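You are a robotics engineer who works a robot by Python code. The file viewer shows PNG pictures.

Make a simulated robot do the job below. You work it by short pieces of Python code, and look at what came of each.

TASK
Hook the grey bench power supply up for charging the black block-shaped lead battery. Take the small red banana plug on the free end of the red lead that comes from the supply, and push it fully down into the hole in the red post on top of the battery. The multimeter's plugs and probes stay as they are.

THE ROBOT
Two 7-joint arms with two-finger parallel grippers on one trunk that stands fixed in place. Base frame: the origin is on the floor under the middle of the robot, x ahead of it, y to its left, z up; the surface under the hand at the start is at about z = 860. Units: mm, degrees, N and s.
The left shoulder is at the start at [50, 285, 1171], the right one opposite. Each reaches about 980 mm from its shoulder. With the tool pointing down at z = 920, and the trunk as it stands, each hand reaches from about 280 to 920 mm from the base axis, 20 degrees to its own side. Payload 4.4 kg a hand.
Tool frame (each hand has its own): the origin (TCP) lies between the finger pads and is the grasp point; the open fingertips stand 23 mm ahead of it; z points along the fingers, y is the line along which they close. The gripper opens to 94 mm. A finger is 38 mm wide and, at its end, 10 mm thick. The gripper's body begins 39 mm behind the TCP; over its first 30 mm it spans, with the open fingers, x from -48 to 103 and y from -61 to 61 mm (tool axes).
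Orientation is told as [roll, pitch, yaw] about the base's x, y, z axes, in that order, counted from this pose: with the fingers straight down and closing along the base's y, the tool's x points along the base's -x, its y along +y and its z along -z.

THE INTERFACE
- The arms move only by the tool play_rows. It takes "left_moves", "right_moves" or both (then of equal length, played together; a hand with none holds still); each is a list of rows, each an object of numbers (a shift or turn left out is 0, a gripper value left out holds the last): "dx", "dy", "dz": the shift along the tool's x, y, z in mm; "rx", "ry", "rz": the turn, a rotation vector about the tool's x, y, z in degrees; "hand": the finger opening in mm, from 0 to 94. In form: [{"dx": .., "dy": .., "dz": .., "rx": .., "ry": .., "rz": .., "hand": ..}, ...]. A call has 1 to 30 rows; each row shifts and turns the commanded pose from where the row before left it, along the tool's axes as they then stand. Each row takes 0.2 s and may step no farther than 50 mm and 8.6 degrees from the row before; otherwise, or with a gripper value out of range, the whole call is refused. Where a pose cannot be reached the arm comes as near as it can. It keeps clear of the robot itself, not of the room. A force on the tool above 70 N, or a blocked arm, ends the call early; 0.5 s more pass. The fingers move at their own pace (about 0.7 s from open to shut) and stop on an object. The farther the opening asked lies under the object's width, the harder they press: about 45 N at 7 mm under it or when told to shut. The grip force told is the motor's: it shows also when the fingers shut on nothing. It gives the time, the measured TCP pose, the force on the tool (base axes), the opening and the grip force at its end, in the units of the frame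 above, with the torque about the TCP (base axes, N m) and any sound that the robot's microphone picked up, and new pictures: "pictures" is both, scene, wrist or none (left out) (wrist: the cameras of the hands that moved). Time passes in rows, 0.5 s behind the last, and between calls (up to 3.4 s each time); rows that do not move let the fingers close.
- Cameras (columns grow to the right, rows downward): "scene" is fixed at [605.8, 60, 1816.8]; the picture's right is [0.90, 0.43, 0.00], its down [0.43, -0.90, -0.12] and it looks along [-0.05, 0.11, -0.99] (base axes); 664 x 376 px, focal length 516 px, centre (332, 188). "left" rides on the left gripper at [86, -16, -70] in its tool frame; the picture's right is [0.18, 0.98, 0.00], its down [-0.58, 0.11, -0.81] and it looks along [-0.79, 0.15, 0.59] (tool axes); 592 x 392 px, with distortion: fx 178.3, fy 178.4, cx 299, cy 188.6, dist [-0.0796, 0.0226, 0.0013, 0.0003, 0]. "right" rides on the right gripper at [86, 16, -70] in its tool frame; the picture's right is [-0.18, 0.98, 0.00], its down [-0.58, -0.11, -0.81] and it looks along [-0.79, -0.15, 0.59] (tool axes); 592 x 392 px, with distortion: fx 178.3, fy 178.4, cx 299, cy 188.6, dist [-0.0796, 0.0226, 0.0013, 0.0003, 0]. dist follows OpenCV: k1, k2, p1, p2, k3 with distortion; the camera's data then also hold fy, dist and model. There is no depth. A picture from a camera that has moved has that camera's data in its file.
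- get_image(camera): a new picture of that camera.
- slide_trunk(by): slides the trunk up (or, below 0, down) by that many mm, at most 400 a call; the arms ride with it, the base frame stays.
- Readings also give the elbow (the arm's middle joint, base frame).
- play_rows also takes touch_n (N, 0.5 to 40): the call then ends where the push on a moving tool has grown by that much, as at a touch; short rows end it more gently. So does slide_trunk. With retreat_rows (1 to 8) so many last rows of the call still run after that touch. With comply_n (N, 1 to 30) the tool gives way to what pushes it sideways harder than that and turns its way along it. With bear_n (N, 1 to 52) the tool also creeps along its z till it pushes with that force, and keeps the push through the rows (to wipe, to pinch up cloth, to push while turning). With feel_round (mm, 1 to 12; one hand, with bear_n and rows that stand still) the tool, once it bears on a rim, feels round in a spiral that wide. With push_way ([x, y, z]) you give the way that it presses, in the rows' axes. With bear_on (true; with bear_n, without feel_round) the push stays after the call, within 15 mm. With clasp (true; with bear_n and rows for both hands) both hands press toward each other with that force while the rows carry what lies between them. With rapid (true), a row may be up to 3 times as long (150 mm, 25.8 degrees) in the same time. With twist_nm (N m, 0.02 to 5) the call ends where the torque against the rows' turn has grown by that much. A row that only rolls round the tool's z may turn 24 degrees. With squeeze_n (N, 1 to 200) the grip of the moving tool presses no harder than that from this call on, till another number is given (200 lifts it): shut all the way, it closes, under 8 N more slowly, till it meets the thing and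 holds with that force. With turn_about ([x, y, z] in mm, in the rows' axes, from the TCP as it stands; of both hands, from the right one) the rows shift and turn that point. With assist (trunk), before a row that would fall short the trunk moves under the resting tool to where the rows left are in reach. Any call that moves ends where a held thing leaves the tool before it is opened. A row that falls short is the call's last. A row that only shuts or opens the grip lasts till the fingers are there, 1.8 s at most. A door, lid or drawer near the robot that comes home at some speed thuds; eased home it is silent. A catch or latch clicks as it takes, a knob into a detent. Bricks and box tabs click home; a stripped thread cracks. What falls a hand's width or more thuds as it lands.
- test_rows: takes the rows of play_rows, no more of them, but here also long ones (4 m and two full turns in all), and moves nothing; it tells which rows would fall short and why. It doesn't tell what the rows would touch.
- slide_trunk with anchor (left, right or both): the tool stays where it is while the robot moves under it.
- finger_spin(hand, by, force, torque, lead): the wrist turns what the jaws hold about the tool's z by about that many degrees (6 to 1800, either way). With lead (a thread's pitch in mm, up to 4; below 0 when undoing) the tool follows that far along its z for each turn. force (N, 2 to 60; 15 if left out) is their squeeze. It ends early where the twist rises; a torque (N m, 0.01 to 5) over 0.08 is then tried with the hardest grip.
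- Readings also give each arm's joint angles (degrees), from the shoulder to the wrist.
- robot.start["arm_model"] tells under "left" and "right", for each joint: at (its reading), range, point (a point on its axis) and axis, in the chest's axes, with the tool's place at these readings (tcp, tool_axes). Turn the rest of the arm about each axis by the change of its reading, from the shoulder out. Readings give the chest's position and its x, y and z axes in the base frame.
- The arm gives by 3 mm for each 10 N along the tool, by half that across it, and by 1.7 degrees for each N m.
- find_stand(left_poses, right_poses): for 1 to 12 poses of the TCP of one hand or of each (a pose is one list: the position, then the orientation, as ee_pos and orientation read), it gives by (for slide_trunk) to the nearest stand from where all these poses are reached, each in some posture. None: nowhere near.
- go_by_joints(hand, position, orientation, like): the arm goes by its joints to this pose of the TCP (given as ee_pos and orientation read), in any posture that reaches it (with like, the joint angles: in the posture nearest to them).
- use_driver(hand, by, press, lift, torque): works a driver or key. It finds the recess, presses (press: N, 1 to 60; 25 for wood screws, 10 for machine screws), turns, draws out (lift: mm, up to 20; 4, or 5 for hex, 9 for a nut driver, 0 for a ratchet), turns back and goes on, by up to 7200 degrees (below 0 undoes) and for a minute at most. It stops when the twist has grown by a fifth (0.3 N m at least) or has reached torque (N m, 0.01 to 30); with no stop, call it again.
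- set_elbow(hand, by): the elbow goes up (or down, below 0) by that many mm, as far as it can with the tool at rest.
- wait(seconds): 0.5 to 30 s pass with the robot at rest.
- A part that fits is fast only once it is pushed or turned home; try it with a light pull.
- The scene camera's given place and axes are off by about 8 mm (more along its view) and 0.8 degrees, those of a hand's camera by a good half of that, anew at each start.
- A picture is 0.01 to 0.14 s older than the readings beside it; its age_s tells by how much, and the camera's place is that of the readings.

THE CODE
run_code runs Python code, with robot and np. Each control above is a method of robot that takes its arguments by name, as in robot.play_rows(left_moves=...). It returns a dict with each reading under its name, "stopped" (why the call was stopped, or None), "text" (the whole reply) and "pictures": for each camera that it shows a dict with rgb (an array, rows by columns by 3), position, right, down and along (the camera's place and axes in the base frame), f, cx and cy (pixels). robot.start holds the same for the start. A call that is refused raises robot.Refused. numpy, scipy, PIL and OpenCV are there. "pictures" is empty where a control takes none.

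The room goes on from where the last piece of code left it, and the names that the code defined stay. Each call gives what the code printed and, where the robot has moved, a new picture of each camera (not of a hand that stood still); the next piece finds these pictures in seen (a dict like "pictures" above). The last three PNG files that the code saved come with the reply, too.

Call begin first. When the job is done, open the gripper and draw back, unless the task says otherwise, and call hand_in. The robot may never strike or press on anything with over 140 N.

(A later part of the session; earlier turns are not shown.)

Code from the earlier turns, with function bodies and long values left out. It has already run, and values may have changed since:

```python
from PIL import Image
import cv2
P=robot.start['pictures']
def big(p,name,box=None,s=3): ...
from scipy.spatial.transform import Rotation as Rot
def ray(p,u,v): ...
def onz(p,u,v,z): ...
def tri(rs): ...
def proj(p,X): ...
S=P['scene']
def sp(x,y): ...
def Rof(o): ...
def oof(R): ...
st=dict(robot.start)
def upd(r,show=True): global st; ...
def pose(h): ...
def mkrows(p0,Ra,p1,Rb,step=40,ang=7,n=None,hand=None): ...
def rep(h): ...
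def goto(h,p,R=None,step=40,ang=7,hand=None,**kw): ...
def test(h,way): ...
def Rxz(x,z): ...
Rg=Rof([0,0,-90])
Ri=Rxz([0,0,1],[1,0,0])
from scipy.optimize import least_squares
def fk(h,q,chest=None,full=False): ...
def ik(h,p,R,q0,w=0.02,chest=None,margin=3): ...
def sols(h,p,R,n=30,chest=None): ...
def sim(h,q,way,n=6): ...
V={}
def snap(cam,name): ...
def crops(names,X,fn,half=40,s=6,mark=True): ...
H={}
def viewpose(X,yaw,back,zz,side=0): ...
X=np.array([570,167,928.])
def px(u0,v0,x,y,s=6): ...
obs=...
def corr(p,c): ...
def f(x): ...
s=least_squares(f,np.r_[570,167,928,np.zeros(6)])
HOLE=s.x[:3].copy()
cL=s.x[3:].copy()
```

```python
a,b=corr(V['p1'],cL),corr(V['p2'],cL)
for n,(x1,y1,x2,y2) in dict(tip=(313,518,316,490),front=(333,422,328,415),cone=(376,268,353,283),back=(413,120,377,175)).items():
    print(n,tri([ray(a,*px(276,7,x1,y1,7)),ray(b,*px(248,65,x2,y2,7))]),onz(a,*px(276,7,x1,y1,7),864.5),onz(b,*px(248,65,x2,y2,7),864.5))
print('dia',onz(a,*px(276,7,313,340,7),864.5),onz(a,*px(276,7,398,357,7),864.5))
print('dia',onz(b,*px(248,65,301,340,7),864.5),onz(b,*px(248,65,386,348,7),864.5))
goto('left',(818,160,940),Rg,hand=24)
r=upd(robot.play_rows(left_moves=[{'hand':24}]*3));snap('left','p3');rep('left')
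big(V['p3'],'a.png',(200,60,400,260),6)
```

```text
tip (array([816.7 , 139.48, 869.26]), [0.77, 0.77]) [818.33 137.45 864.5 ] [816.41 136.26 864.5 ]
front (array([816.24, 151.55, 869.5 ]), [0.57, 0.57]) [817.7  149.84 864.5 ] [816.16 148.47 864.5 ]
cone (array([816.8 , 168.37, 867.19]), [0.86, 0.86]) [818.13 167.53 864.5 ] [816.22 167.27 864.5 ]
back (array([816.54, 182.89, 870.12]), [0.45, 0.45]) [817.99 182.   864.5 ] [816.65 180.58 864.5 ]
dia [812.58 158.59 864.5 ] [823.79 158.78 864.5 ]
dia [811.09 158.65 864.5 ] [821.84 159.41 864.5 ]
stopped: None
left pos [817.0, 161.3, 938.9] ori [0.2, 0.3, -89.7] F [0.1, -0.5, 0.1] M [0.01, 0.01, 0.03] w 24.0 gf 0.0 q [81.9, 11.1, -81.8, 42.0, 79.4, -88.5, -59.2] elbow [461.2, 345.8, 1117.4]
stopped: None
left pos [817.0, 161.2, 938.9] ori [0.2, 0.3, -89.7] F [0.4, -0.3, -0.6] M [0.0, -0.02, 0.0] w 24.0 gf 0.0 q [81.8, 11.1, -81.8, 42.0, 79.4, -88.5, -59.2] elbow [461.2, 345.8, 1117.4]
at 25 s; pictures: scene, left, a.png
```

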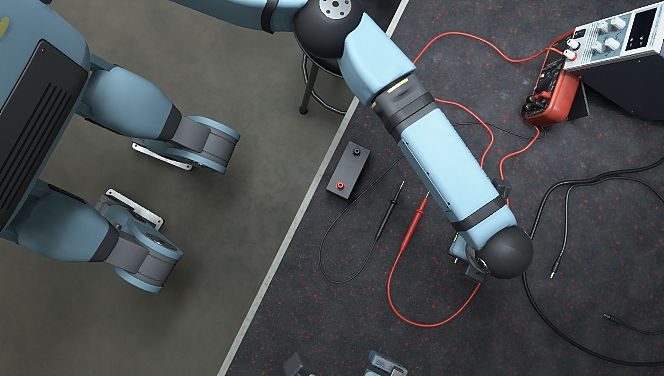

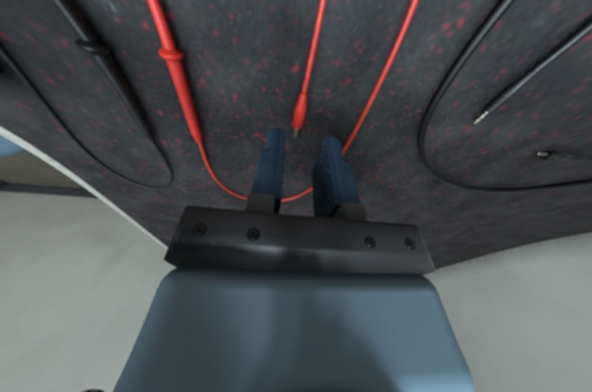

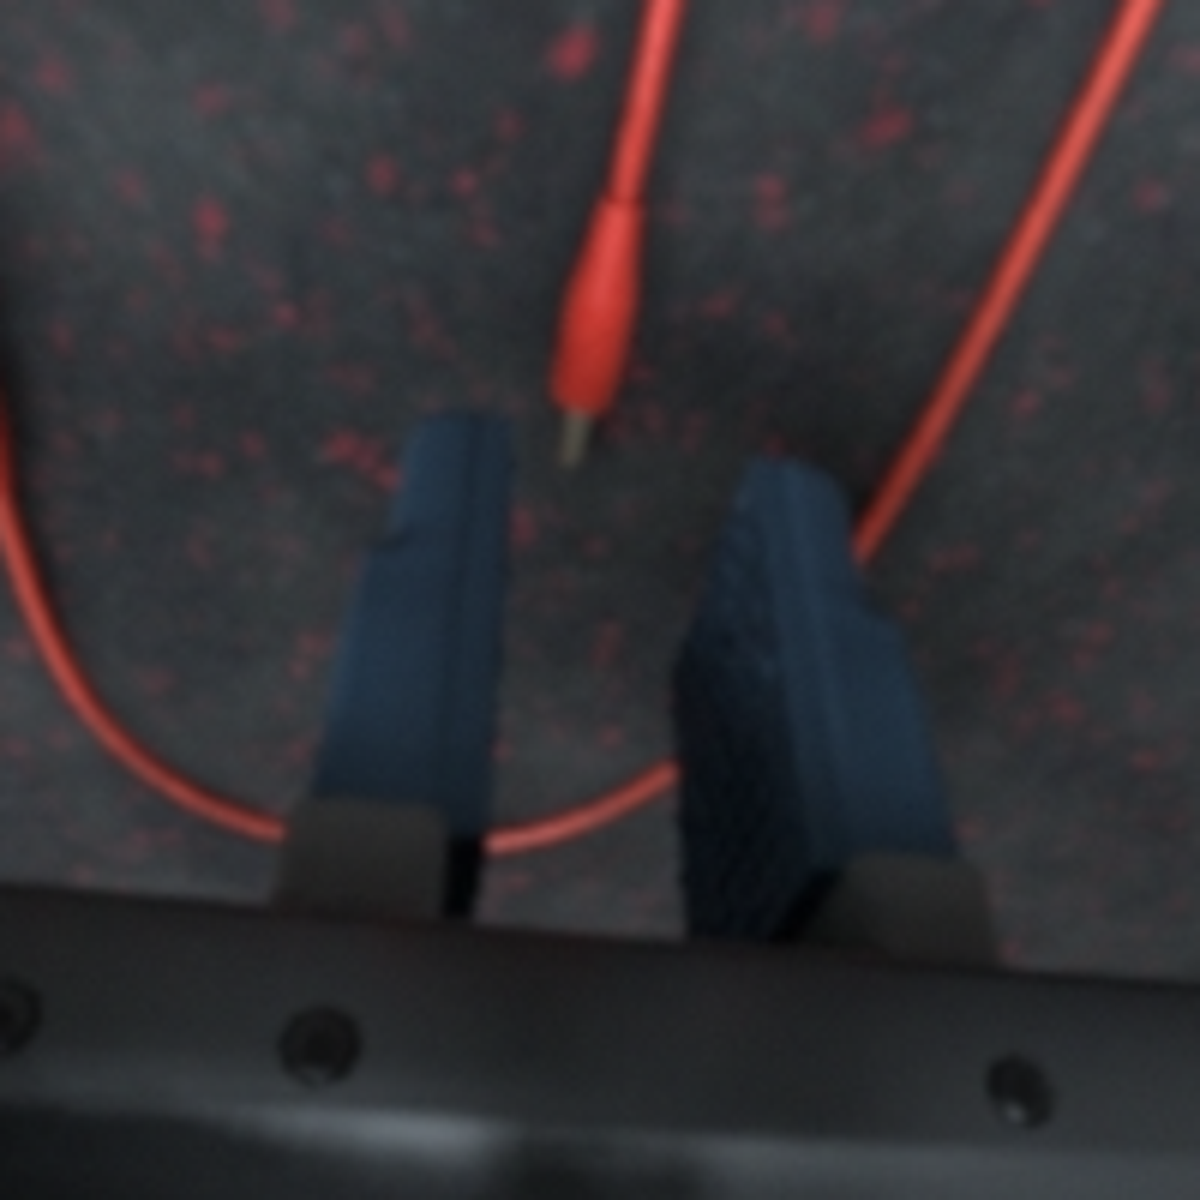

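```python
def ortho(p,O,ex,ey,xr,yr,s=8):
    xs=np.arange(xr[0],xr[1],1/s);ys=np.arange(yr[0],yr[1],1/s)
    G=np.array(O)[None,None]+xs[None,:,None]*np.array(ex)+ys[:,None,None]*np.array(ey)
    uv=proj(p,G.reshape(-1,3)).reshape(2,len(ys),len(xs)).astype(np.float32)
    return cv2.remap(np.ascontiguousarray(p['rgb']),uv[0],uv[1],cv2.INTER_CUBIC)
def grid(im,xr,yr,s=8,d=10,col=(255,255,0)):
    im=im.copy()
    for x in range(int(np.ceil(xr[0]/d))*d,int(xr[1]),d):
        X=int((x-xr[0])*s);im[::4,X]=col;cv2.putText(im,str(x),(X+2,12),0,0.4,col)
    for y in range(int(np.ceil(yr[0]/d))*d,int(yr[1]),d):
        Y=int((y-yr[0])*s);im[Y,::4]=col;cv2.putText(im,str(y),(2,Y-2),0,0.4,col)
    return im
def gam(im,g=0.5): return (255*(im/255.)**g).astype(np.uint8)
T=np.array(robot.start['right_ee_pos']);R=Rof(robot.start['right_orientation'])
ims=[grid(gam(ortho(P['right'],T+R[:,1]*y,R[:,0],R[:,2],(-40,40),(-40,40))),(-40,40),(-40,40)) for y in (-47,47)]
Image.fromarray(np.hstack(ims)).save('a.png')
T=np.array(robot.start['left_ee_pos']);R=Rof(robot.start['left_orientation'])
ims=[grid(gam(ortho(corr(P['left'],cL),T+R[:,1]*y,R[:,0],R[:,2],(-40,40),(-40,40))),(-40,40),(-40,40)) for y in (-47,47)]
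Image.fromarray(np.hstack(ims)).save('b.png')
```

```text
at 25 s; pictures: a.png, b.png
```

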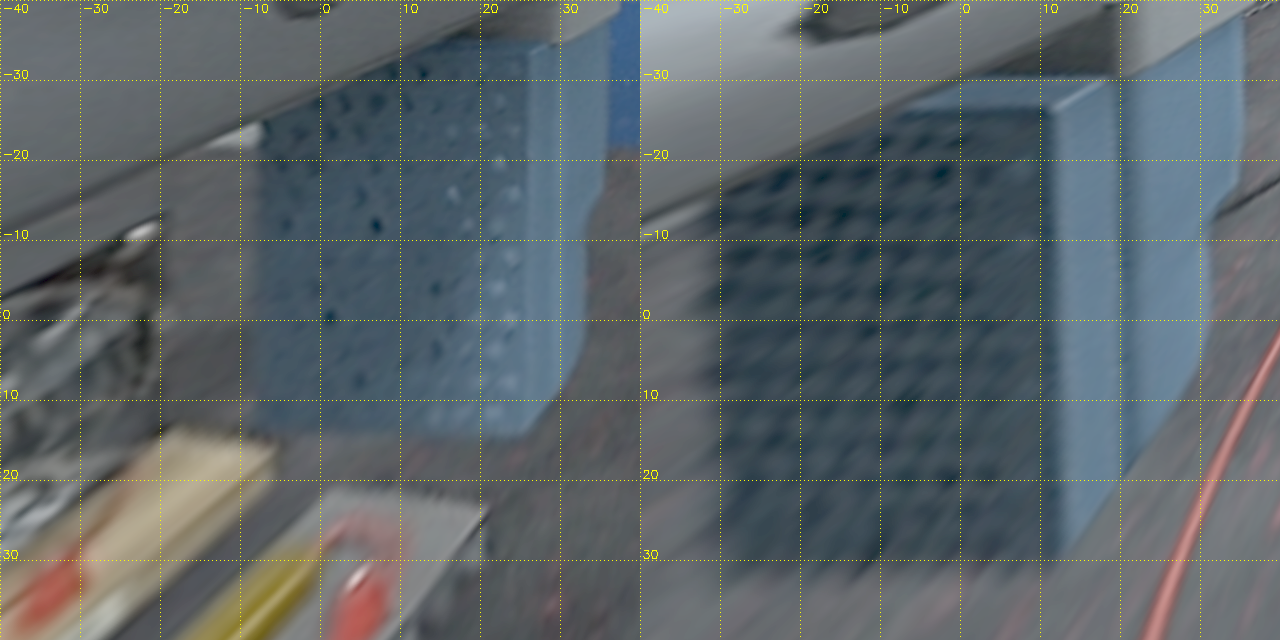

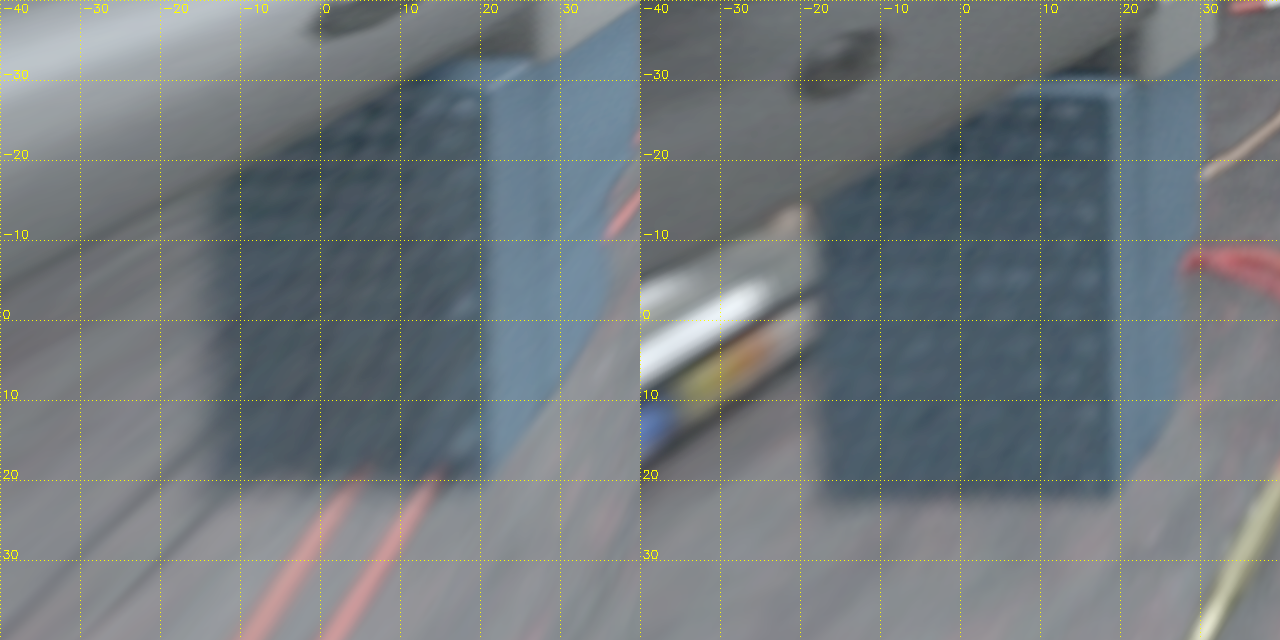

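```python
def fine(h,p,R=None,tol=0.5,it=3):
    for i in range(it):
        p0,Ra=pose(h)
        Rb=Ra if R is None else R
        if np.linalg.norm(p0-p)<tol and np.degrees(Rot.from_matrix(Ra.T@Rb).magnitude())<0.3: break
        upd(robot.play_rows(**{h+'_moves':mkrows(p0,Ra,np.array(p,float),Rb,10,3)}),False)
    rep(h)
c=corr(V['p3'],cL)
for q in [(568,467),(582,400),(623,200)]: print(onz(c,*px(200,60,*q),865.3))
goto('left',(817,172,900),Rg,step=15)
fine('left',np.array((817,172,897.)),Rg)
snap('left','p4')
big(V['p4'],'a.png',(240,80,360,220),8)
```

```text
[817.19 137.73 865.3 ]
[817.22 150.71 865.3 ]
[817.16 182.35 865.3 ]
stopped: None
left pos [817.1, 173.6, 899.6] ori [-0.3, 0.0, -89.7] F [0.6, -0.5, -0.6] M [-0.02, -0.02, 0.02] w 24.0 gf 0.0 q [79.4, 11.3, -83.0, 40.1, 79.7, -85.5, -61.1] elbow [457.4, 347.0, 1100.9]
left pos [815.3, 171.2, 897.8] ori [0.0, -0.4, -89.6] F [-0.2, 0.1, 0.0] M [0.02, 0.0, 0.02] w 24.0 gf 0.1 q [79.1, 11.4, -82.8, 40.8, 79.6, -85.1, -60.6] elbow [460.2, 349.0, 1095.7]
at 27 s; pictures: scene, left, a.png
```

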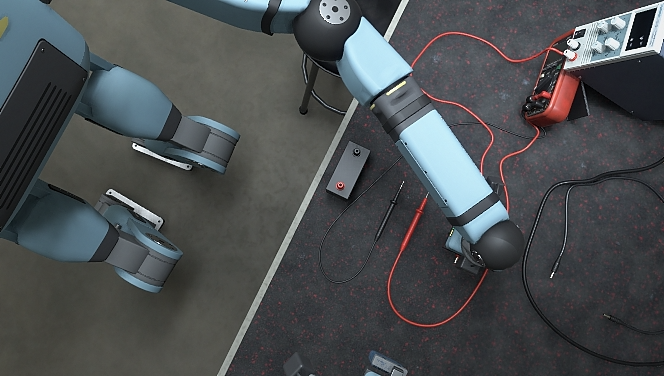

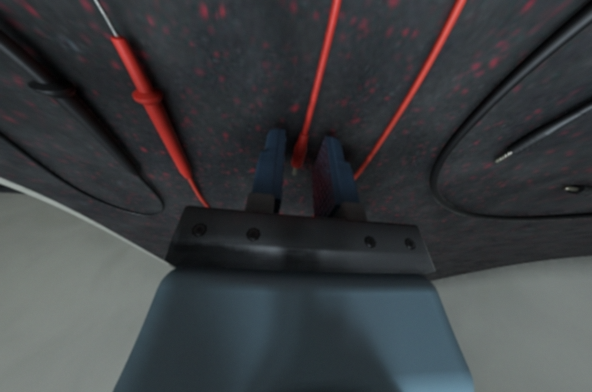

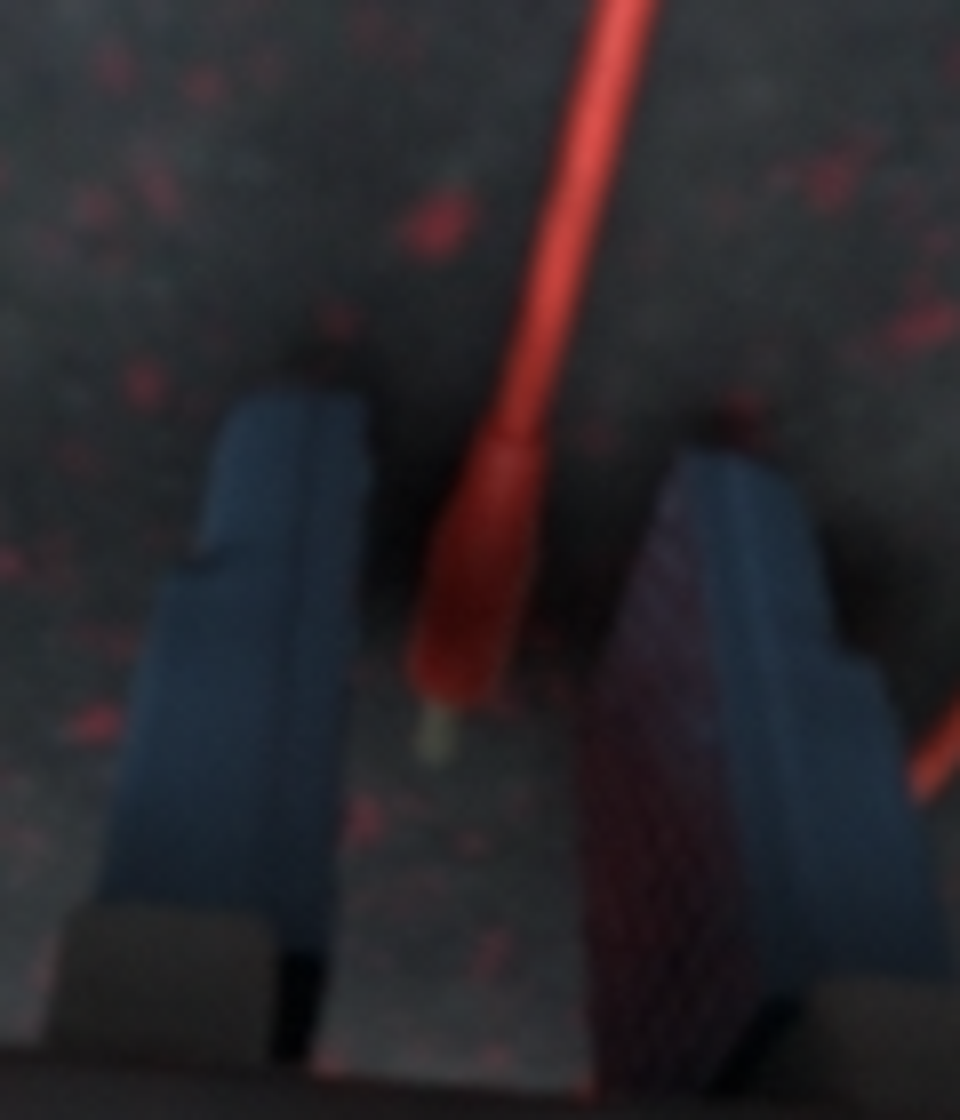

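```python
def mv(h,d,n=1,rot=(0,0,0),show=True,extra=None,**kw):
    # shift d and rotation vector rot given in base axes, relative to the commanded pose
    p0,Ra=pose(h);Rb=Rot.from_rotvec(np.radians(rot)).as_matrix()@Ra
    rows=mkrows(p0,Ra,p0+np.array(d,float),Rb,n=n)+(extra or [])
    r=upd(robot.play_rows(**{h+'_moves':rows},**kw),show)
    if show: rep(h)
    return r
mv('left',(1.5,0.3,-6),3)
r=mv('left',(0,0,-14),14,touch_n=3);print(r['text'])
snap('left','p5');big(V['p5'],'a.png',(240,100,360,220),8)
```

```text
stopped: None
left pos [818.6, 171.5, 892.3] ori [0.0, -0.4, -89.7] F [-0.5, 0.3, -0.2] M [0.01, -0.01, 0.02] w 24.0 gf 0.1 q [78.7, 10.8, -82.7, 39.3, 79.4, -84.6, -61.5] elbow [458.8, 343.9, 1093.7]
stopped: stopped in row 12 (left hand): the force on the tool changed by as much as was asked; the commanded pose now lies on the row's line, as far along as the tool got
left pos [816.9, 170.7, 884.0] ori [0.0, -0.4, -89.6] F [0.0, 0.5, 0.6] M [0.04, 0.0, -0.01] w 24.0 gf 0.1 q [78.1, 10.5, -82.6, 38.7, 79.0, -84.0, -61.7] elbow [455.8, 342.5, 1091.6]
clock: 31.1
left_ee_pos: [816.9, 170.7, 884.0]
left_orientation: [0.0, -0.4, -89.6]
left_contact_force: [0.0, 0.5, 0.6]
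left_moment: [0.04, 0.0, -0.01]
left_grip_width: 24.0
left_gripper_force: 0.1
left_joint angles: [78.1, 10.5, -82.6, 38.7, 79.0, -84.0, -61.7]
left_elbow: [455.8, 342.5, 1091.6]
right_ee_pos: [725.1, -90.4, 1150.1]
right_orientation: [0.0, -0.1, 0.0]
right_contact_force: [0.4, 0.3, -0.9]
right_moment: [0.04, 0.0, 0.0]
right_grip_width: 93.9
right_gripper_force: 0.0
right_joint angles: [91.1, 13.8, -70.3, 64.3, -98.0, 108.4, -130.6]
right_elbow: [462.6, -365.4, 1188.8]
left joints allow a turn about the tool's z of: [110.0, -230.0]
trunk travel left (down, up): [-253.0, 311.0]
chest position: [-0.5, -0.1, 1172.9]
chest axes: [[1.0, 0.0, 0.0001], [0.0, 1.0, 0.0], [-0.0001, 0.0, 1.0]]
stopped in row 12 (left hand): the force on the tool changed by as much as was asked; the commanded pose now lies on the row's line, as far along as the tool got
at 31 s; pictures: scene, left, a.png
```

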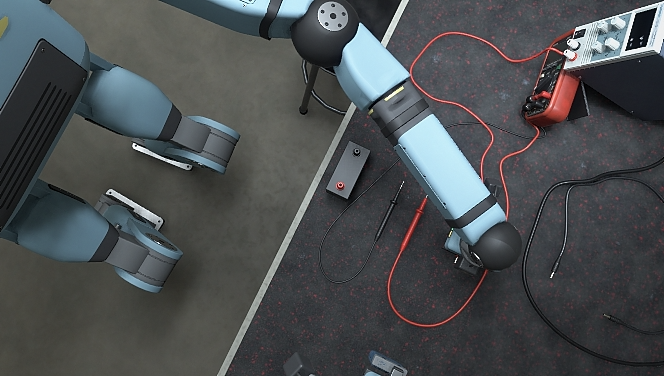

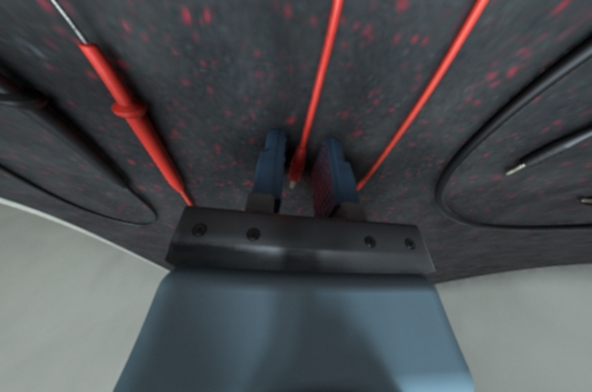

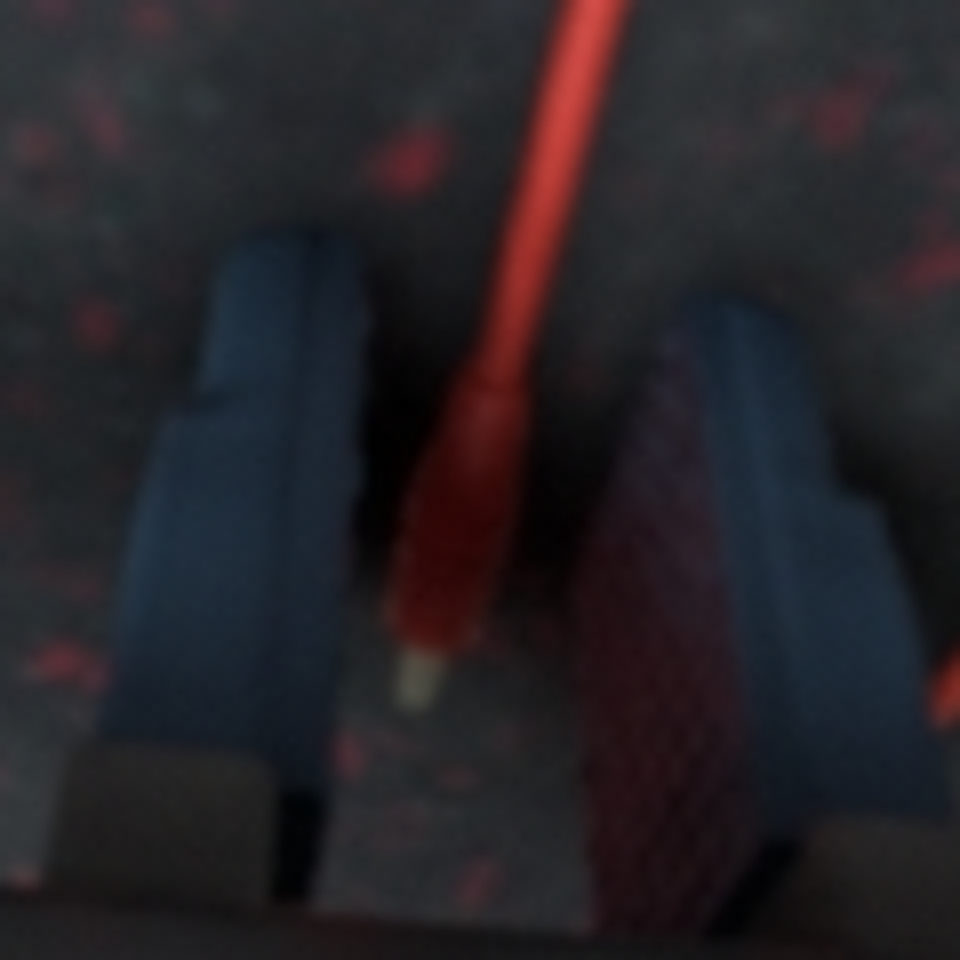

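```python
mv('left',(0,1.8,0.5),2)
r=upd(robot.play_rows(left_moves=[{'hand':0},{},{}],squeeze_n=12));rep('left')
r=upd(robot.play_rows(left_moves=[{'hand':0},{},{}],squeeze_n=45));rep('left')
snap('left','p6');big(V['p6'],'a.png',(240,100,360,220),8)
```

```text
stopped: None
left pos [818.5, 172.6, 882.4] ori [0.0, -0.4, -89.6] F [-0.7, -0.1, -0.1] M [0.02, -0.01, -0.01] w 24.0 gf 0.0 q [78.1, 10.7, -82.6, 38.9, 79.0, -84.0, -61.8] elbow [452.9, 344.1, 1087.8]
stopped: None
left pos [818.4, 172.2, 882.5] ori [-0.4, 0.0, -89.6] F [-0.8, 0.3, -0.9] M [0.03, 0.02, -0.01] w 8.1 gf 29.7 q [78.2, 10.4, -82.7, 38.5, 78.9, -84.4, -61.8] elbow [455.6, 340.9, 1091.7]
stopped: None
left pos [818.4, 172.3, 882.5] ori [-0.4, 0.0, -89.6] F [-0.1, -0.1, 0.8] M [0.01, 0.02, -0.04] w 8.1 gf 29.7 q [78.2, 10.4, -82.7, 38.5, 78.9, -84.4, -61.8] elbow [455.6, 340.9, 1091.7]
at 34 s; pictures: scene, left, a.png
```

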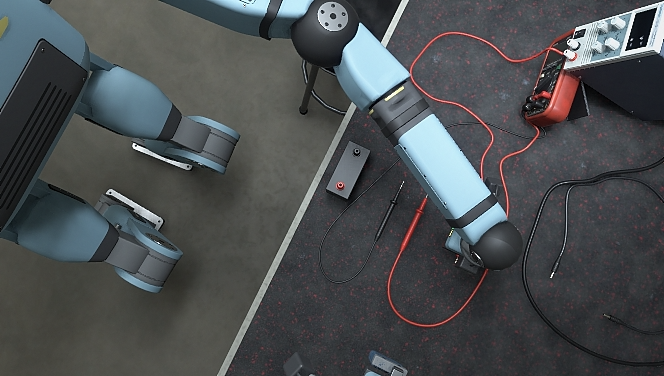

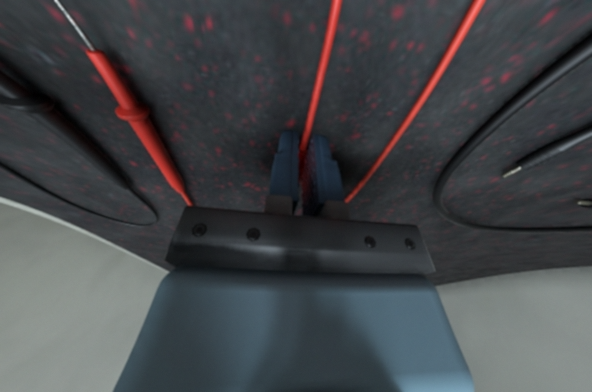

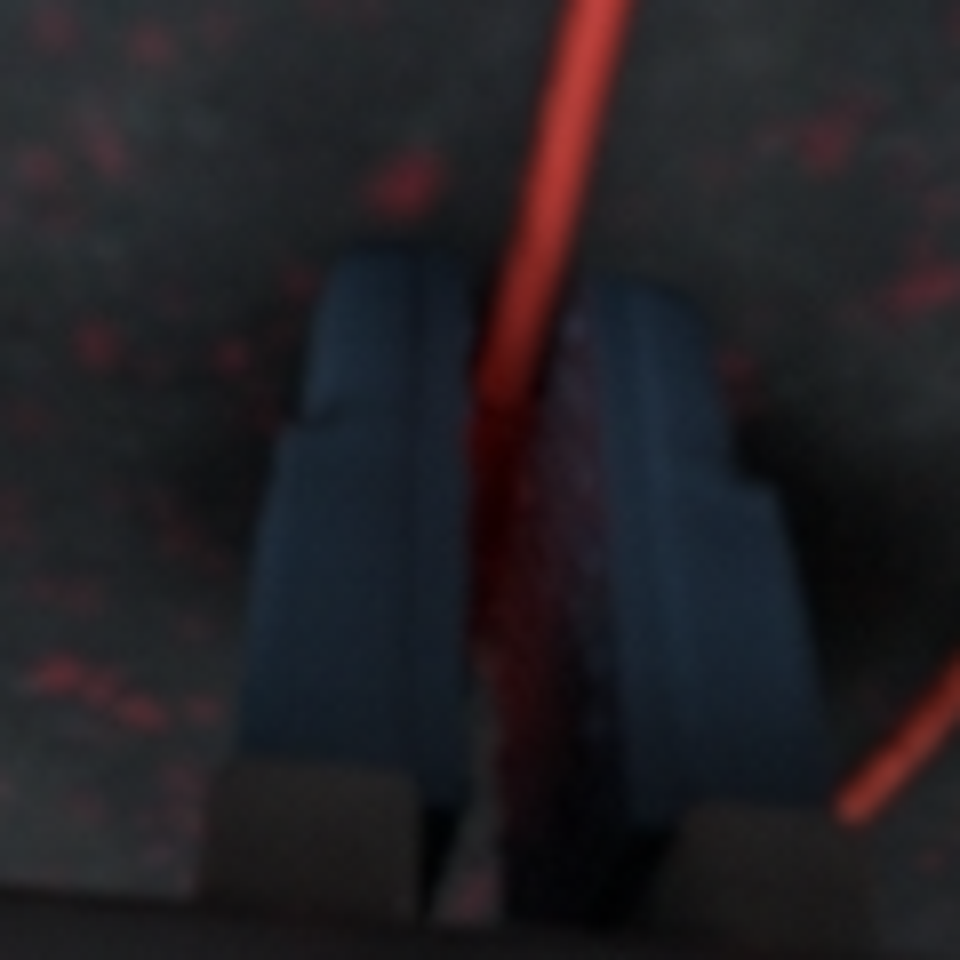

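```python
r=upd(robot.play_rows(left_moves=[{'hand':0},{},{},{}],squeeze_n=200));rep('left')
mv('left',(0,3,20),5)
mv('left',(0,10,40),4)
snap('left','p7');big(V['p7'],'a.png',(240,60,360,220),7)
snap('right','r0');big(V['r0'],'b.png',(392,0,592,200),5)
```

```text
stopped: None
left pos [818.4, 172.2, 882.5] ori [-0.4, 0.0, -89.6] F [-0.8, -0.1, 0.1] M [-0.01, 0.01, -0.01] w 8.1 gf 29.8 q [78.2, 10.4, -82.7, 38.5, 78.9, -84.4, -61.8] elbow [455.6, 340.9, 1091.7]
stopped: None
left pos [817.9, 175.3, 904.4] ori [-0.4, 0.1, -89.6] F [-0.2, -0.8, 0.7] M [-0.04, -0.01, 0.0] w 8.1 gf 29.4 q [79.3, 11.4, -82.1, 40.2, 78.9, -86.0, -61.2] elbow [456.8, 348.9, 1098.8]
stopped: None
left pos [818.0, 185.3, 943.2] ori [-0.4, 0.0, -89.6] F [0.7, -0.7, -1.0] M [0.05, 0.01, 0.02] w 8.1 gf 29.5 q [81.6, 13.3, -80.7, 42.9, 79.1, -89.3, -60.7] elbow [458.9, 360.4, 1116.8]
at 38 s; pictures: scene, left, a.png, b.png
```

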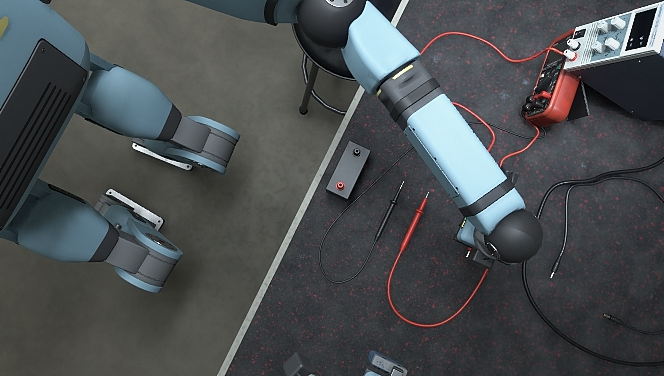

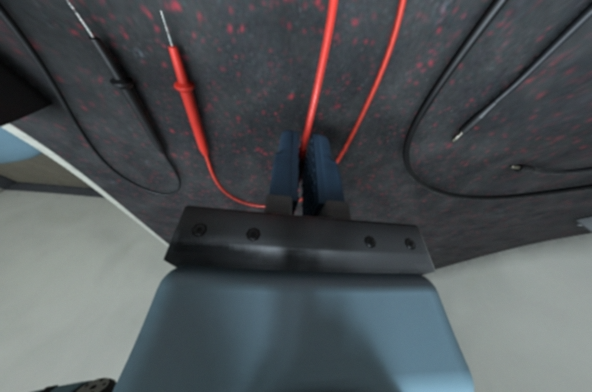

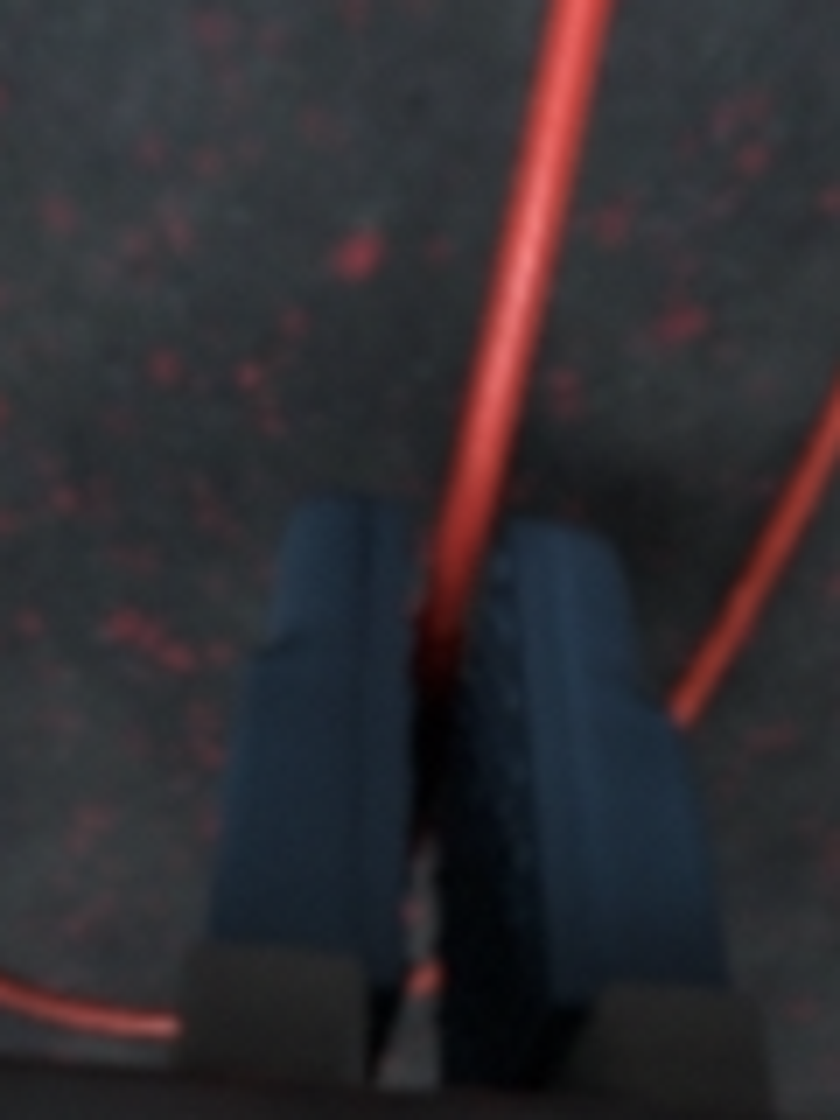

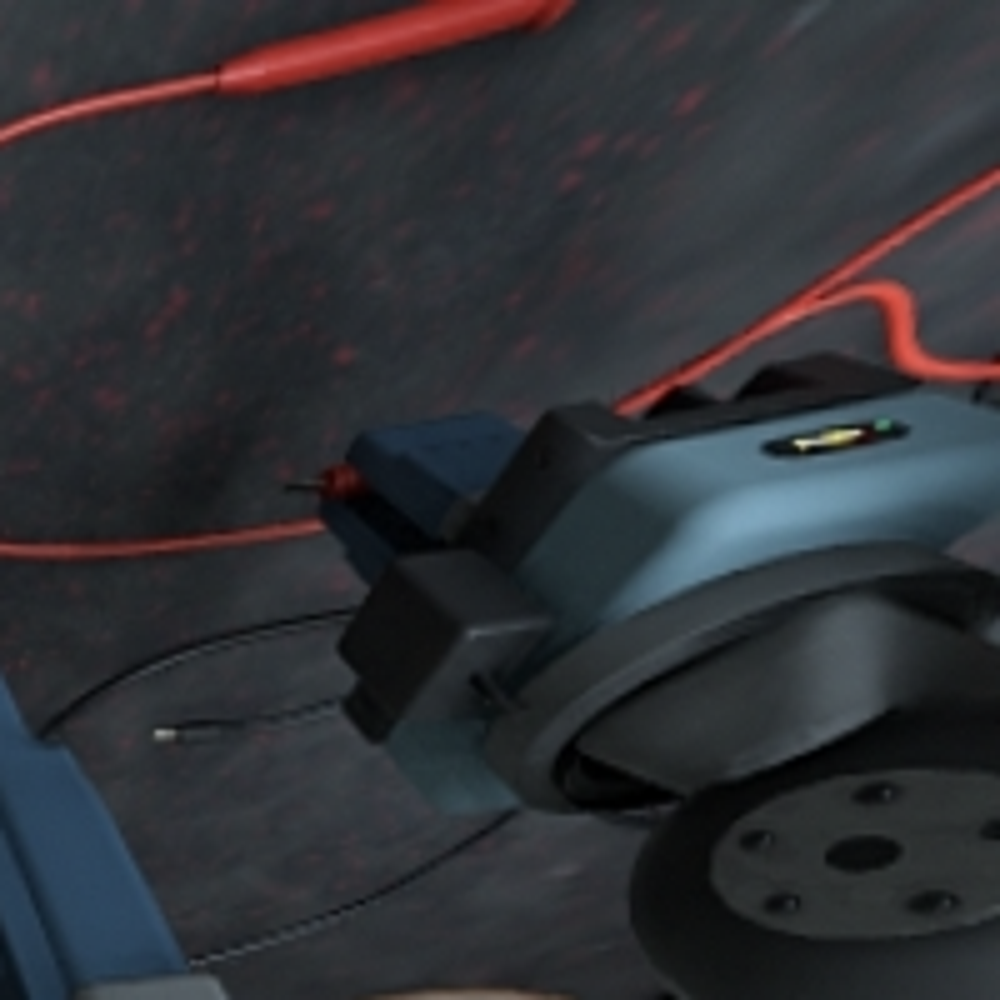

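```python
def slerp(Ra,Rb,s): return Ra@Rot.from_rotvec(Rot.from_matrix(Ra.T@Rb).as_rotvec()*s).as_matrix()
test('left',[((780,235,1060),Rg),((680,235,1080),slerp(Rg,Ri,.5)),((590,200,1070),Ri),((552,167,1000),Ri),((552,167,945),Ri)])
goto('left',(780,235,1060),Rg,step=15)
goto('left',(680,235,1080),slerp(Rg,Ri,.5),step=15,ang=5)
```

```text
every row is in reach
stopped: None
left pos [779.5, 234.7, 1059.6] ori [-0.1, -0.4, -89.9] F [-0.3, -0.1, -0.1] M [-0.01, 0.0, -0.03] w 8.1 gf 29.8 q [88.9, 24.5, -78.7, 59.2, 83.8, -98.6, -55.9] elbow [440.4, 440.6, 1160.4]
stopped: None
left pos [680.5, 238.2, 1080.5] ori [26.5, 41.8, -117.0] F [0.2, -0.1, -0.1] M [-0.03, 0.03, -0.03] w 8.1 gf 29.2 q [96.8, 39.7, -94.4, 104.8, 46.8, -89.9, -61.7] elbow [383.9, 538.5, 1198.8]
at 43 s; pictures: scene, left
```

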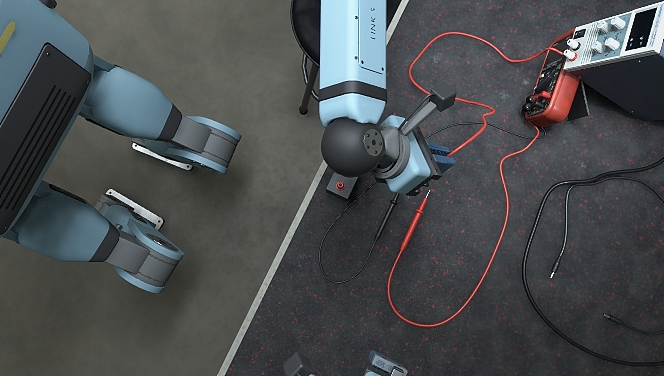

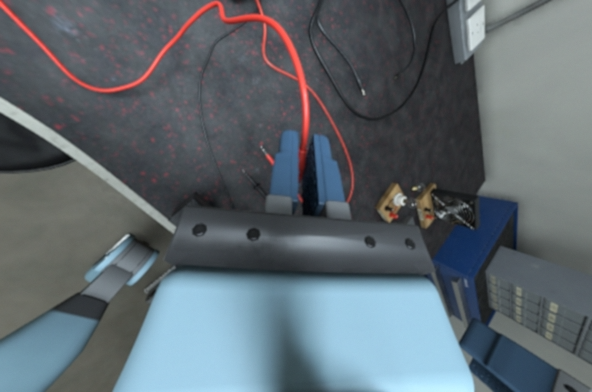

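```python
goto('left',(590,200,1070),Ri,step=15,ang=5)
goto('left',(552,167,1010),Ri,step=12)
```

```text
stopped: None
left pos [588.5, 198.1, 1069.2] ori [-156.1, 89.5, 24.1] F [-0.3, -0.5, -1.1] M [0.0, 0.01, 0.02] w 8.1 gf 29.7 q [99.1, 44.5, -116.9, 127.4, -10.4, -83.5, -69.8] elbow [359.9, 568.7, 1208.2]
stopped: None
left pos [551.9, 167.9, 1011.6] ori [49.5, 89.9, -130.7] F [0.3, 0.5, -0.2] M [0.05, 0.03, 0.03] w 8.1 gf 29.8 q [92.7, 38.9, -119.3, 128.8, -15.4, -92.2, -67.4] elbow [388.6, 534.3, 1166.8]
at 47 s; pictures: scene, left
```

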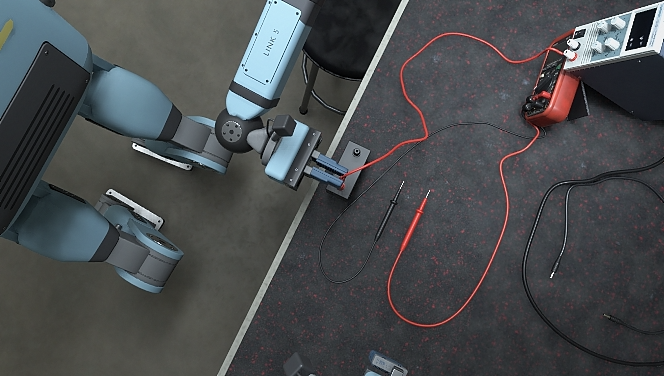

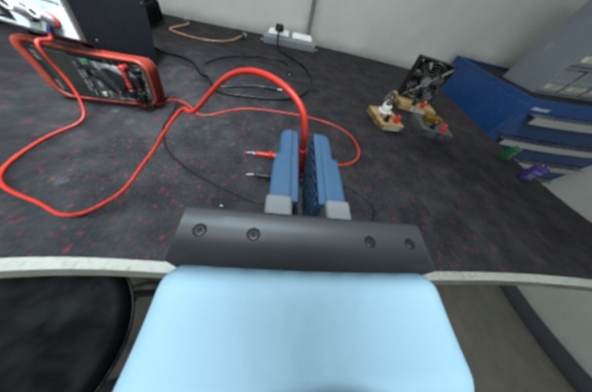

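```python
camR=np.array([86,16,-70.])
def side_pose(C,az,tilt,roll=0):
    a,t=np.radians(az),np.radians(tilt)
    z=np.array([-np.sin(a)*np.cos(t),np.cos(a)*np.cos(t),-np.sin(t)]);x=np.array([-np.cos(a),-np.sin(a),0])
    R=Rxz(x,z)@Rot.from_euler('z',roll,degrees=True).as_matrix()
    return np.array(C)-R@camR,R
def virt(T,R):
    p=dict(P['right']);T0=np.array(robot.start['right_ee_pos']);Ra=Rof(robot.start['right_orientation'])
    D=R@Ra.T
    p['position']=T+D@(P['right']['position']-T0)
    for k in ('right','down','along'): p[k]=D@P['right'][k]
    return p
qr=np.array(st['right_joint angles'])
for az,tilt in ((20,15),(20,30),(25,40)):
    T,R=side_pose((572,35,955),az,tilt)
    print(az,tilt,T,'post px',proj(virt(T,R),HOLE),proj(virt(T,R),HOLE+[0,0,40]),'wrist',T-162*R[:,2],'tip',T+23*R[:,2]+19*R[:,0])
    sim('right',qr,[(T+[30,-60,100],R),(T,R)],8)
    test('right',[(T+[30,-60,100],R),(T,R)])
```

```text
20 15 [631.1  124.06 921.43] post px [321.56  65.4 ] [390.76  59.71] wrist [684.62 -22.98 963.36] tip [605.65 138.44 915.48]
[ 661.1    64.06 1021.43] [  57.    6.  -43.   68.  -70.   78. -156.] 0.1 [ 409. -314.  948.]
[631.1  124.06 921.43] [  50.    1.  -47.   64.  -74.   72. -163.] 0.0 [ 381. -278.  906.]
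every row is in reach
20 30 [634.82 113.86 906.14] post px [377.99  58.82] [460.91  60.03] wrist [682.8  -17.97 987.14] tip [610.15 126.08 894.64]
[ 664.82   53.86 1006.14] [  62.    8.  -50.   69.  -77.   80. -152.] 0.1 [ 423. -331.  977.]
[634.82 113.86 906.14] [  55.    4.  -54.   66.  -82.   73. -157.] 0.0 [ 400. -296.  932.]
every row is in reach
25 40 [631.63 110.62 897.75] post px [412.34  81.14] [502.03  93.3 ] wrist [ 684.07   -1.85 1001.88] tip [606.96 118.56 882.96]
[661.63  50.62 997.75] [  65.    8.  -55.   67.  -80.   85. -154.] 0.1 [ 434. -330. 1000.]
[631.63 110.62 897.75] [  59.    3.  -59.   65.  -85.   78. -157.] 0.0 [ 414. -293.  955.]
every row is in reach
at 47 s; pictures: scene
```

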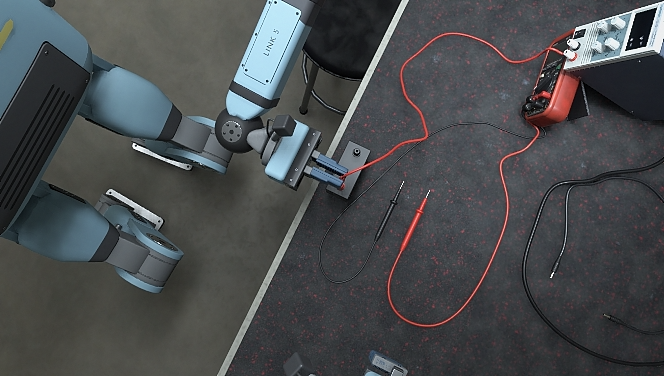

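```python
def handpts(T,R,w=0):
    pts=[(x,y,z) for x in (-48,103) for y in (-61,61) for z in (-39,-69)]+[(x,y,23) for x in (-19,19) for y in (-w/2-10,w/2+10)]
    return T+np.array(pts)@R.T
for C,az,tilt,roll in (((572,30,950),15,25,-45),((572,25,950),10,25,-60),((572,20,945),0,25,-90),((572,35,955),15,20,-40)):
    T,R=side_pose(C,az,tilt,roll)
    hp=handpts(T,R)
    print(az,tilt,roll,T,'post px',proj(virt(T,R),HOLE),proj(virt(T,R),HOLE+[0,0,40]),'wrist',T-162*R[:,2]);print(np.round(hp).tolist())
    sim('right',qr,[(T+[30,-60,100],R),(T,R)],8)
    test('right',[(T+[30,-60,100],R),(T,R)])
```

```text
15 25 -45 [619.83 130.15 965.28] post px [316.1   74.84] [358.64 116.86] wrist [ 657.83  -11.67 1033.74]
[[704.0, 112.0, 973.0], [711.0, 86.0, 986.0], [612.0, 125.0, 1052.0], [619.0, 99.0, 1064.0], [613.0, 41.0, 877.0], [620.0, 15.0, 889.0], [520.0, 54.0, 955.0], [527.0, 28.0, 968.0], [634.0, 158.0, 961.0], [618.0, 160.0, 974.0], [611.0, 140.0, 937.0], [595.0, 142.0, 950.0]]
[ 649.83   70.15 1065.28] [  58.    7.  -42.   85.  -90.   76. -169.] 67.6 [ 412. -324.  956.]
[619.83 130.15 965.28] [  59.   10.  -61.   86.  -90.   58. -169.] 77.0 [ 410. -338.  955.]
right hand would fall short: row 1, 2 (row 1: joint 7 at its end (1 is at the shoulder); short by 34.0 mm and 15.0 degrees; another posture of the arm reaches the last pose; with assist the robot looks for a place from which the rows are in reach)
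10 25 -60 [612.1  125.02 980.67] post px [312.19  65.4 ] [343.6  115.97] wrist [ 637.59  -19.57 1049.13]
[[693.0, 108.0, 1007.0], [698.0, 81.0, 1020.0], [585.0, 115.0, 1062.0], [589.0, 88.0, 1075.0], [628.0, 41.0, 889.0], [633.0, 14.0, 901.0], [520.0, 48.0, 944.0], [525.0, 21.0, 957.0], [626.0, 153.0, 981.0], [608.0, 155.0, 990.0], [609.0, 136.0, 952.0], [591.0, 138.0, 961.0]]
[ 642.1    65.02 1080.67] [  66.   16.  -56.   94.  -90.   60. -169.] 93.2 [ 427. -387. 1009.]
[612.1  125.02 980.67] [  72.   16.  -81.   93.  -90.   36. -169.] 88.4 [ 440. -386. 1044.]
right hand would fall short: row 1, 2 (row 1: joint 7 at its end (1 is at the shoulder); short by 48.0 mm and 23.0 degrees; another posture of the arm reaches the last pose; with assist the robot looks for a place from which the rows are in reach)
0 25 -90 [588.   119.79 993.36] post px [315.37  64.87] [322.12 123.46] wrist [ 588.    -27.04 1061.82]
[[649.0, 105.0, 1053.0], [649.0, 78.0, 1066.0], [527.0, 105.0, 1053.0], [527.0, 78.0, 1066.0], [649.0, 41.0, 916.0], [649.0, 14.0, 929.0], [527.0, 41.0, 916.0], [527.0, 14.0, 929.0], [598.0, 149.0, 1001.0], [578.0, 149.0, 1001.0], [598.0, 133.0, 966.0], [578.0, 133.0, 966.0]]
[ 618.     59.79 1093.36] [ 124.    9. -140.   91. -129.  -34. -119.] 1.9 [ 402. -338. 1387.]
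[588.   119.79 993.36] [ 111.    6. -134.   90. -125.  -24. -130.] 0.0 [ 445. -312. 1304.]
right hand would fall short: row 1, 2 (row 1: joint 7 at its end (1 is at the shoulder); short by 64.0 mm and 35.0 degrees; another posture of the arm reaches the last pose; with assist the robot looks for a place from which the rows are in reach)
15 20 -40 [624.74 132.46 971.49] post px [299.92  56.08] [350.58  96.09] wrist [ 664.14  -14.58 1026.89]
[[709.0, 111.0, 970.0], [716.0, 84.0, 980.0], [625.0, 122.0, 1058.0], [632.0, 95.0, 1068.0], [606.0, 49.0, 879.0], [613.0, 22.0, 889.0], [522.0, 60.0, 967.0], [529.0, 33.0, 977.0], [639.0, 160.0, 968.0], [625.0, 162.0, 982.0], [613.0, 145.0, 945.0], [599.0, 146.0, 959.0]]
[ 654.74   72.46 1071.49] [  55.    3.  -36.   82.  -90.   79. -169.] 55.7 [ 403. -298.  938.]
[624.74 132.46 971.49] [  53.    6.  -52.   84.  -90.   62. -169.] 70.8 [ 394. -315.  925.]
right hand would fall short: row 1, 2 (row 1: joint 7 at its end (1 is at the shoulder); short by 28.0 mm and 12.0 degrees; another posture of the arm reaches the last pose; with assist the robot looks for a place from which the rows are in reach)
at 47 s; pictures: scene
```

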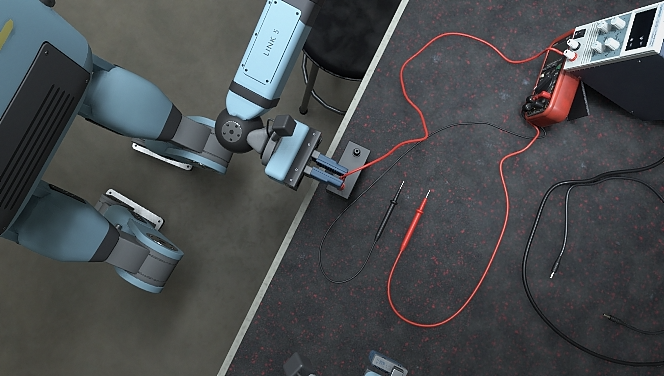

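```python
Tv,Rv=side_pose((572,30,968),18,15,-6)
print(Tv,np.round(handpts(Tv,Rv,10)).tolist(),proj(virt(Tv,Rv),HOLE))
sim('right',qr,[(Tv+[30,-60,100],Rv),(Tv,Rv)],8)
test('right',[(Tv+[30,-60,100],Rv),(Tv,Rv)])
goto('right',Tv+[30,-60,100],Rv,step=20,ang=6,hand=10)
```

```text
[634.59 119.55 943.2 ] [[702.0, 87.0, 900.0], [711.0, 59.0, 907.0], [680.0, 113.0, 1017.0], [689.0, 85.0, 1024.0], [561.0, 36.0, 884.0], [570.0, 9.0, 892.0], [539.0, 62.0, 1001.0], [548.0, 35.0, 1009.0], [648.0, 144.0, 925.0], [643.0, 150.0, 954.0], [613.0, 131.0, 921.0], [607.0, 138.0, 950.0]] [296.92  59.06]
[ 664.59   59.55 1043.2 ] [  58.    6.  -42.   70.  -71.   77. -159.] 0.1 [ 412. -319.  954.]
[634.59 119.55 943.2 ] [  51.    2.  -47.   67.  -75.   71. -166.] 0.0 [ 384. -285.  910.]
every row is in reach
stopped: None
right pos [663.7, 59.0, 1041.8] ori [75.0, -5.5, 19.6] F [-0.1, -0.3, -0.2] M [0.0, -0.03, 0.0] w 10.5 gf 0.0 q [58.4, 7.7, -45.3, 69.6, -68.2, 74.9, -160.3] elbow [412.6, -327.3, 963.8]
at 51 s; pictures: scene, right, left
```

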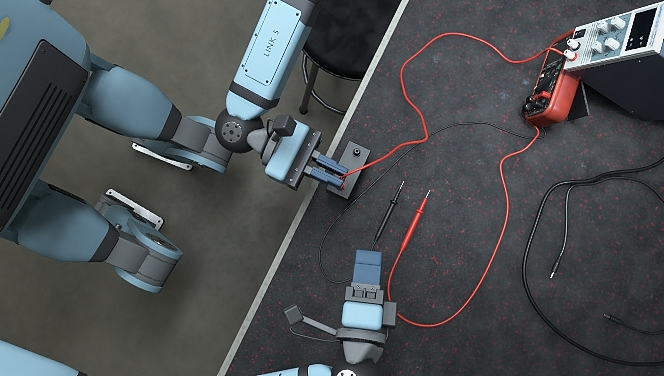

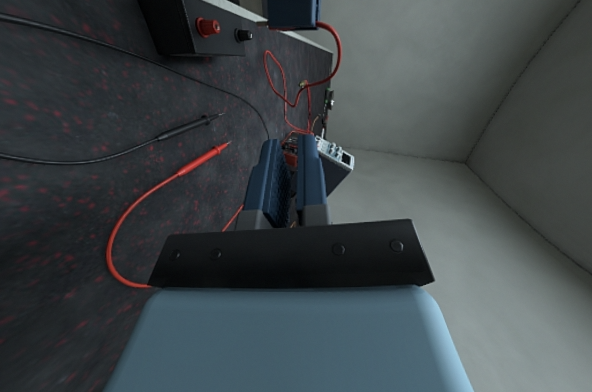

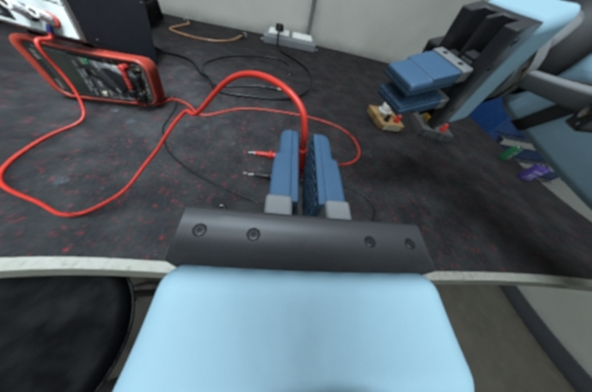

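```python
Tv2=Tv+[0,0,6]
goto('right',Tv2+[5,-10,30],Rv,step=15)
goto('right',Tv2,Rv,step=6,touch_n=6)
goto('left',(552,167,978),Ri,step=6)
def camview(p,X,half=(35,45),s=10,updir=(0,0,1)):
    # view of the plane through X that faces the camera horizontally; columns: horizontal, rows: down
    d=np.array(X)-p['position'];d[2]=0;d/=np.linalg.norm(d);ex=np.cross(d,[0,0,1.])
    return ex
def side(name,fn='a.png',cam='right',xr=(-35,35),yr=(-65,35),s=11,g=0.7,c=None):
    p=snap(cam,name)
    if c is not None: p=corr(p,c)
    ex=camview(p,HOLE)
    im=gam(ortho(p,HOLE,ex,(0,0,-1),xr,yr,s),g)
    Image.fromarray(np.hstack([im,grid(im,xr,yr,s)])).save(fn);print('ex',ex,'cam',p['position'])
side('r1')
```

```text
stopped: None
right pos [639.2, 108.6, 979.3] ori [75.0, -6.0, 19.8] F [-0.1, 0.0, -0.6] M [0.0, -0.01, -0.02] w 10.5 gf 0.1 q [53.8, 4.2, -48.4, 68.6, -71.3, 70.2, -164.2] elbow [398.6, -302.1, 937.2]
stopped: None
right pos [634.7, 119.0, 949.1] ori [75.0, -6.0, 19.2] F [0.8, 0.1, -0.6] M [0.03, -0.02, -0.02] w 10.5 gf 0.1 q [51.9, 3.1, -49.3, 67.0, -72.2, 68.8, -166.7] elbow [386.6, -291.4, 919.7]
stopped: None
left pos [554.0, 167.7, 977.8] ori [43.0, 89.9, -137.2] F [0.3, 0.0, -0.1] M [-0.01, -0.01, -0.04] w 8.1 gf 29.5 q [88.8, 37.6, -121.7, 125.9, -19.8, -92.8, -64.8] elbow [393.4, 529.9, 1152.4]
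ex [ 1.    0.03 -0.  ] cam [573.3  30.  973.2]
at 56 s; pictures: scene, right, left, a.png
```

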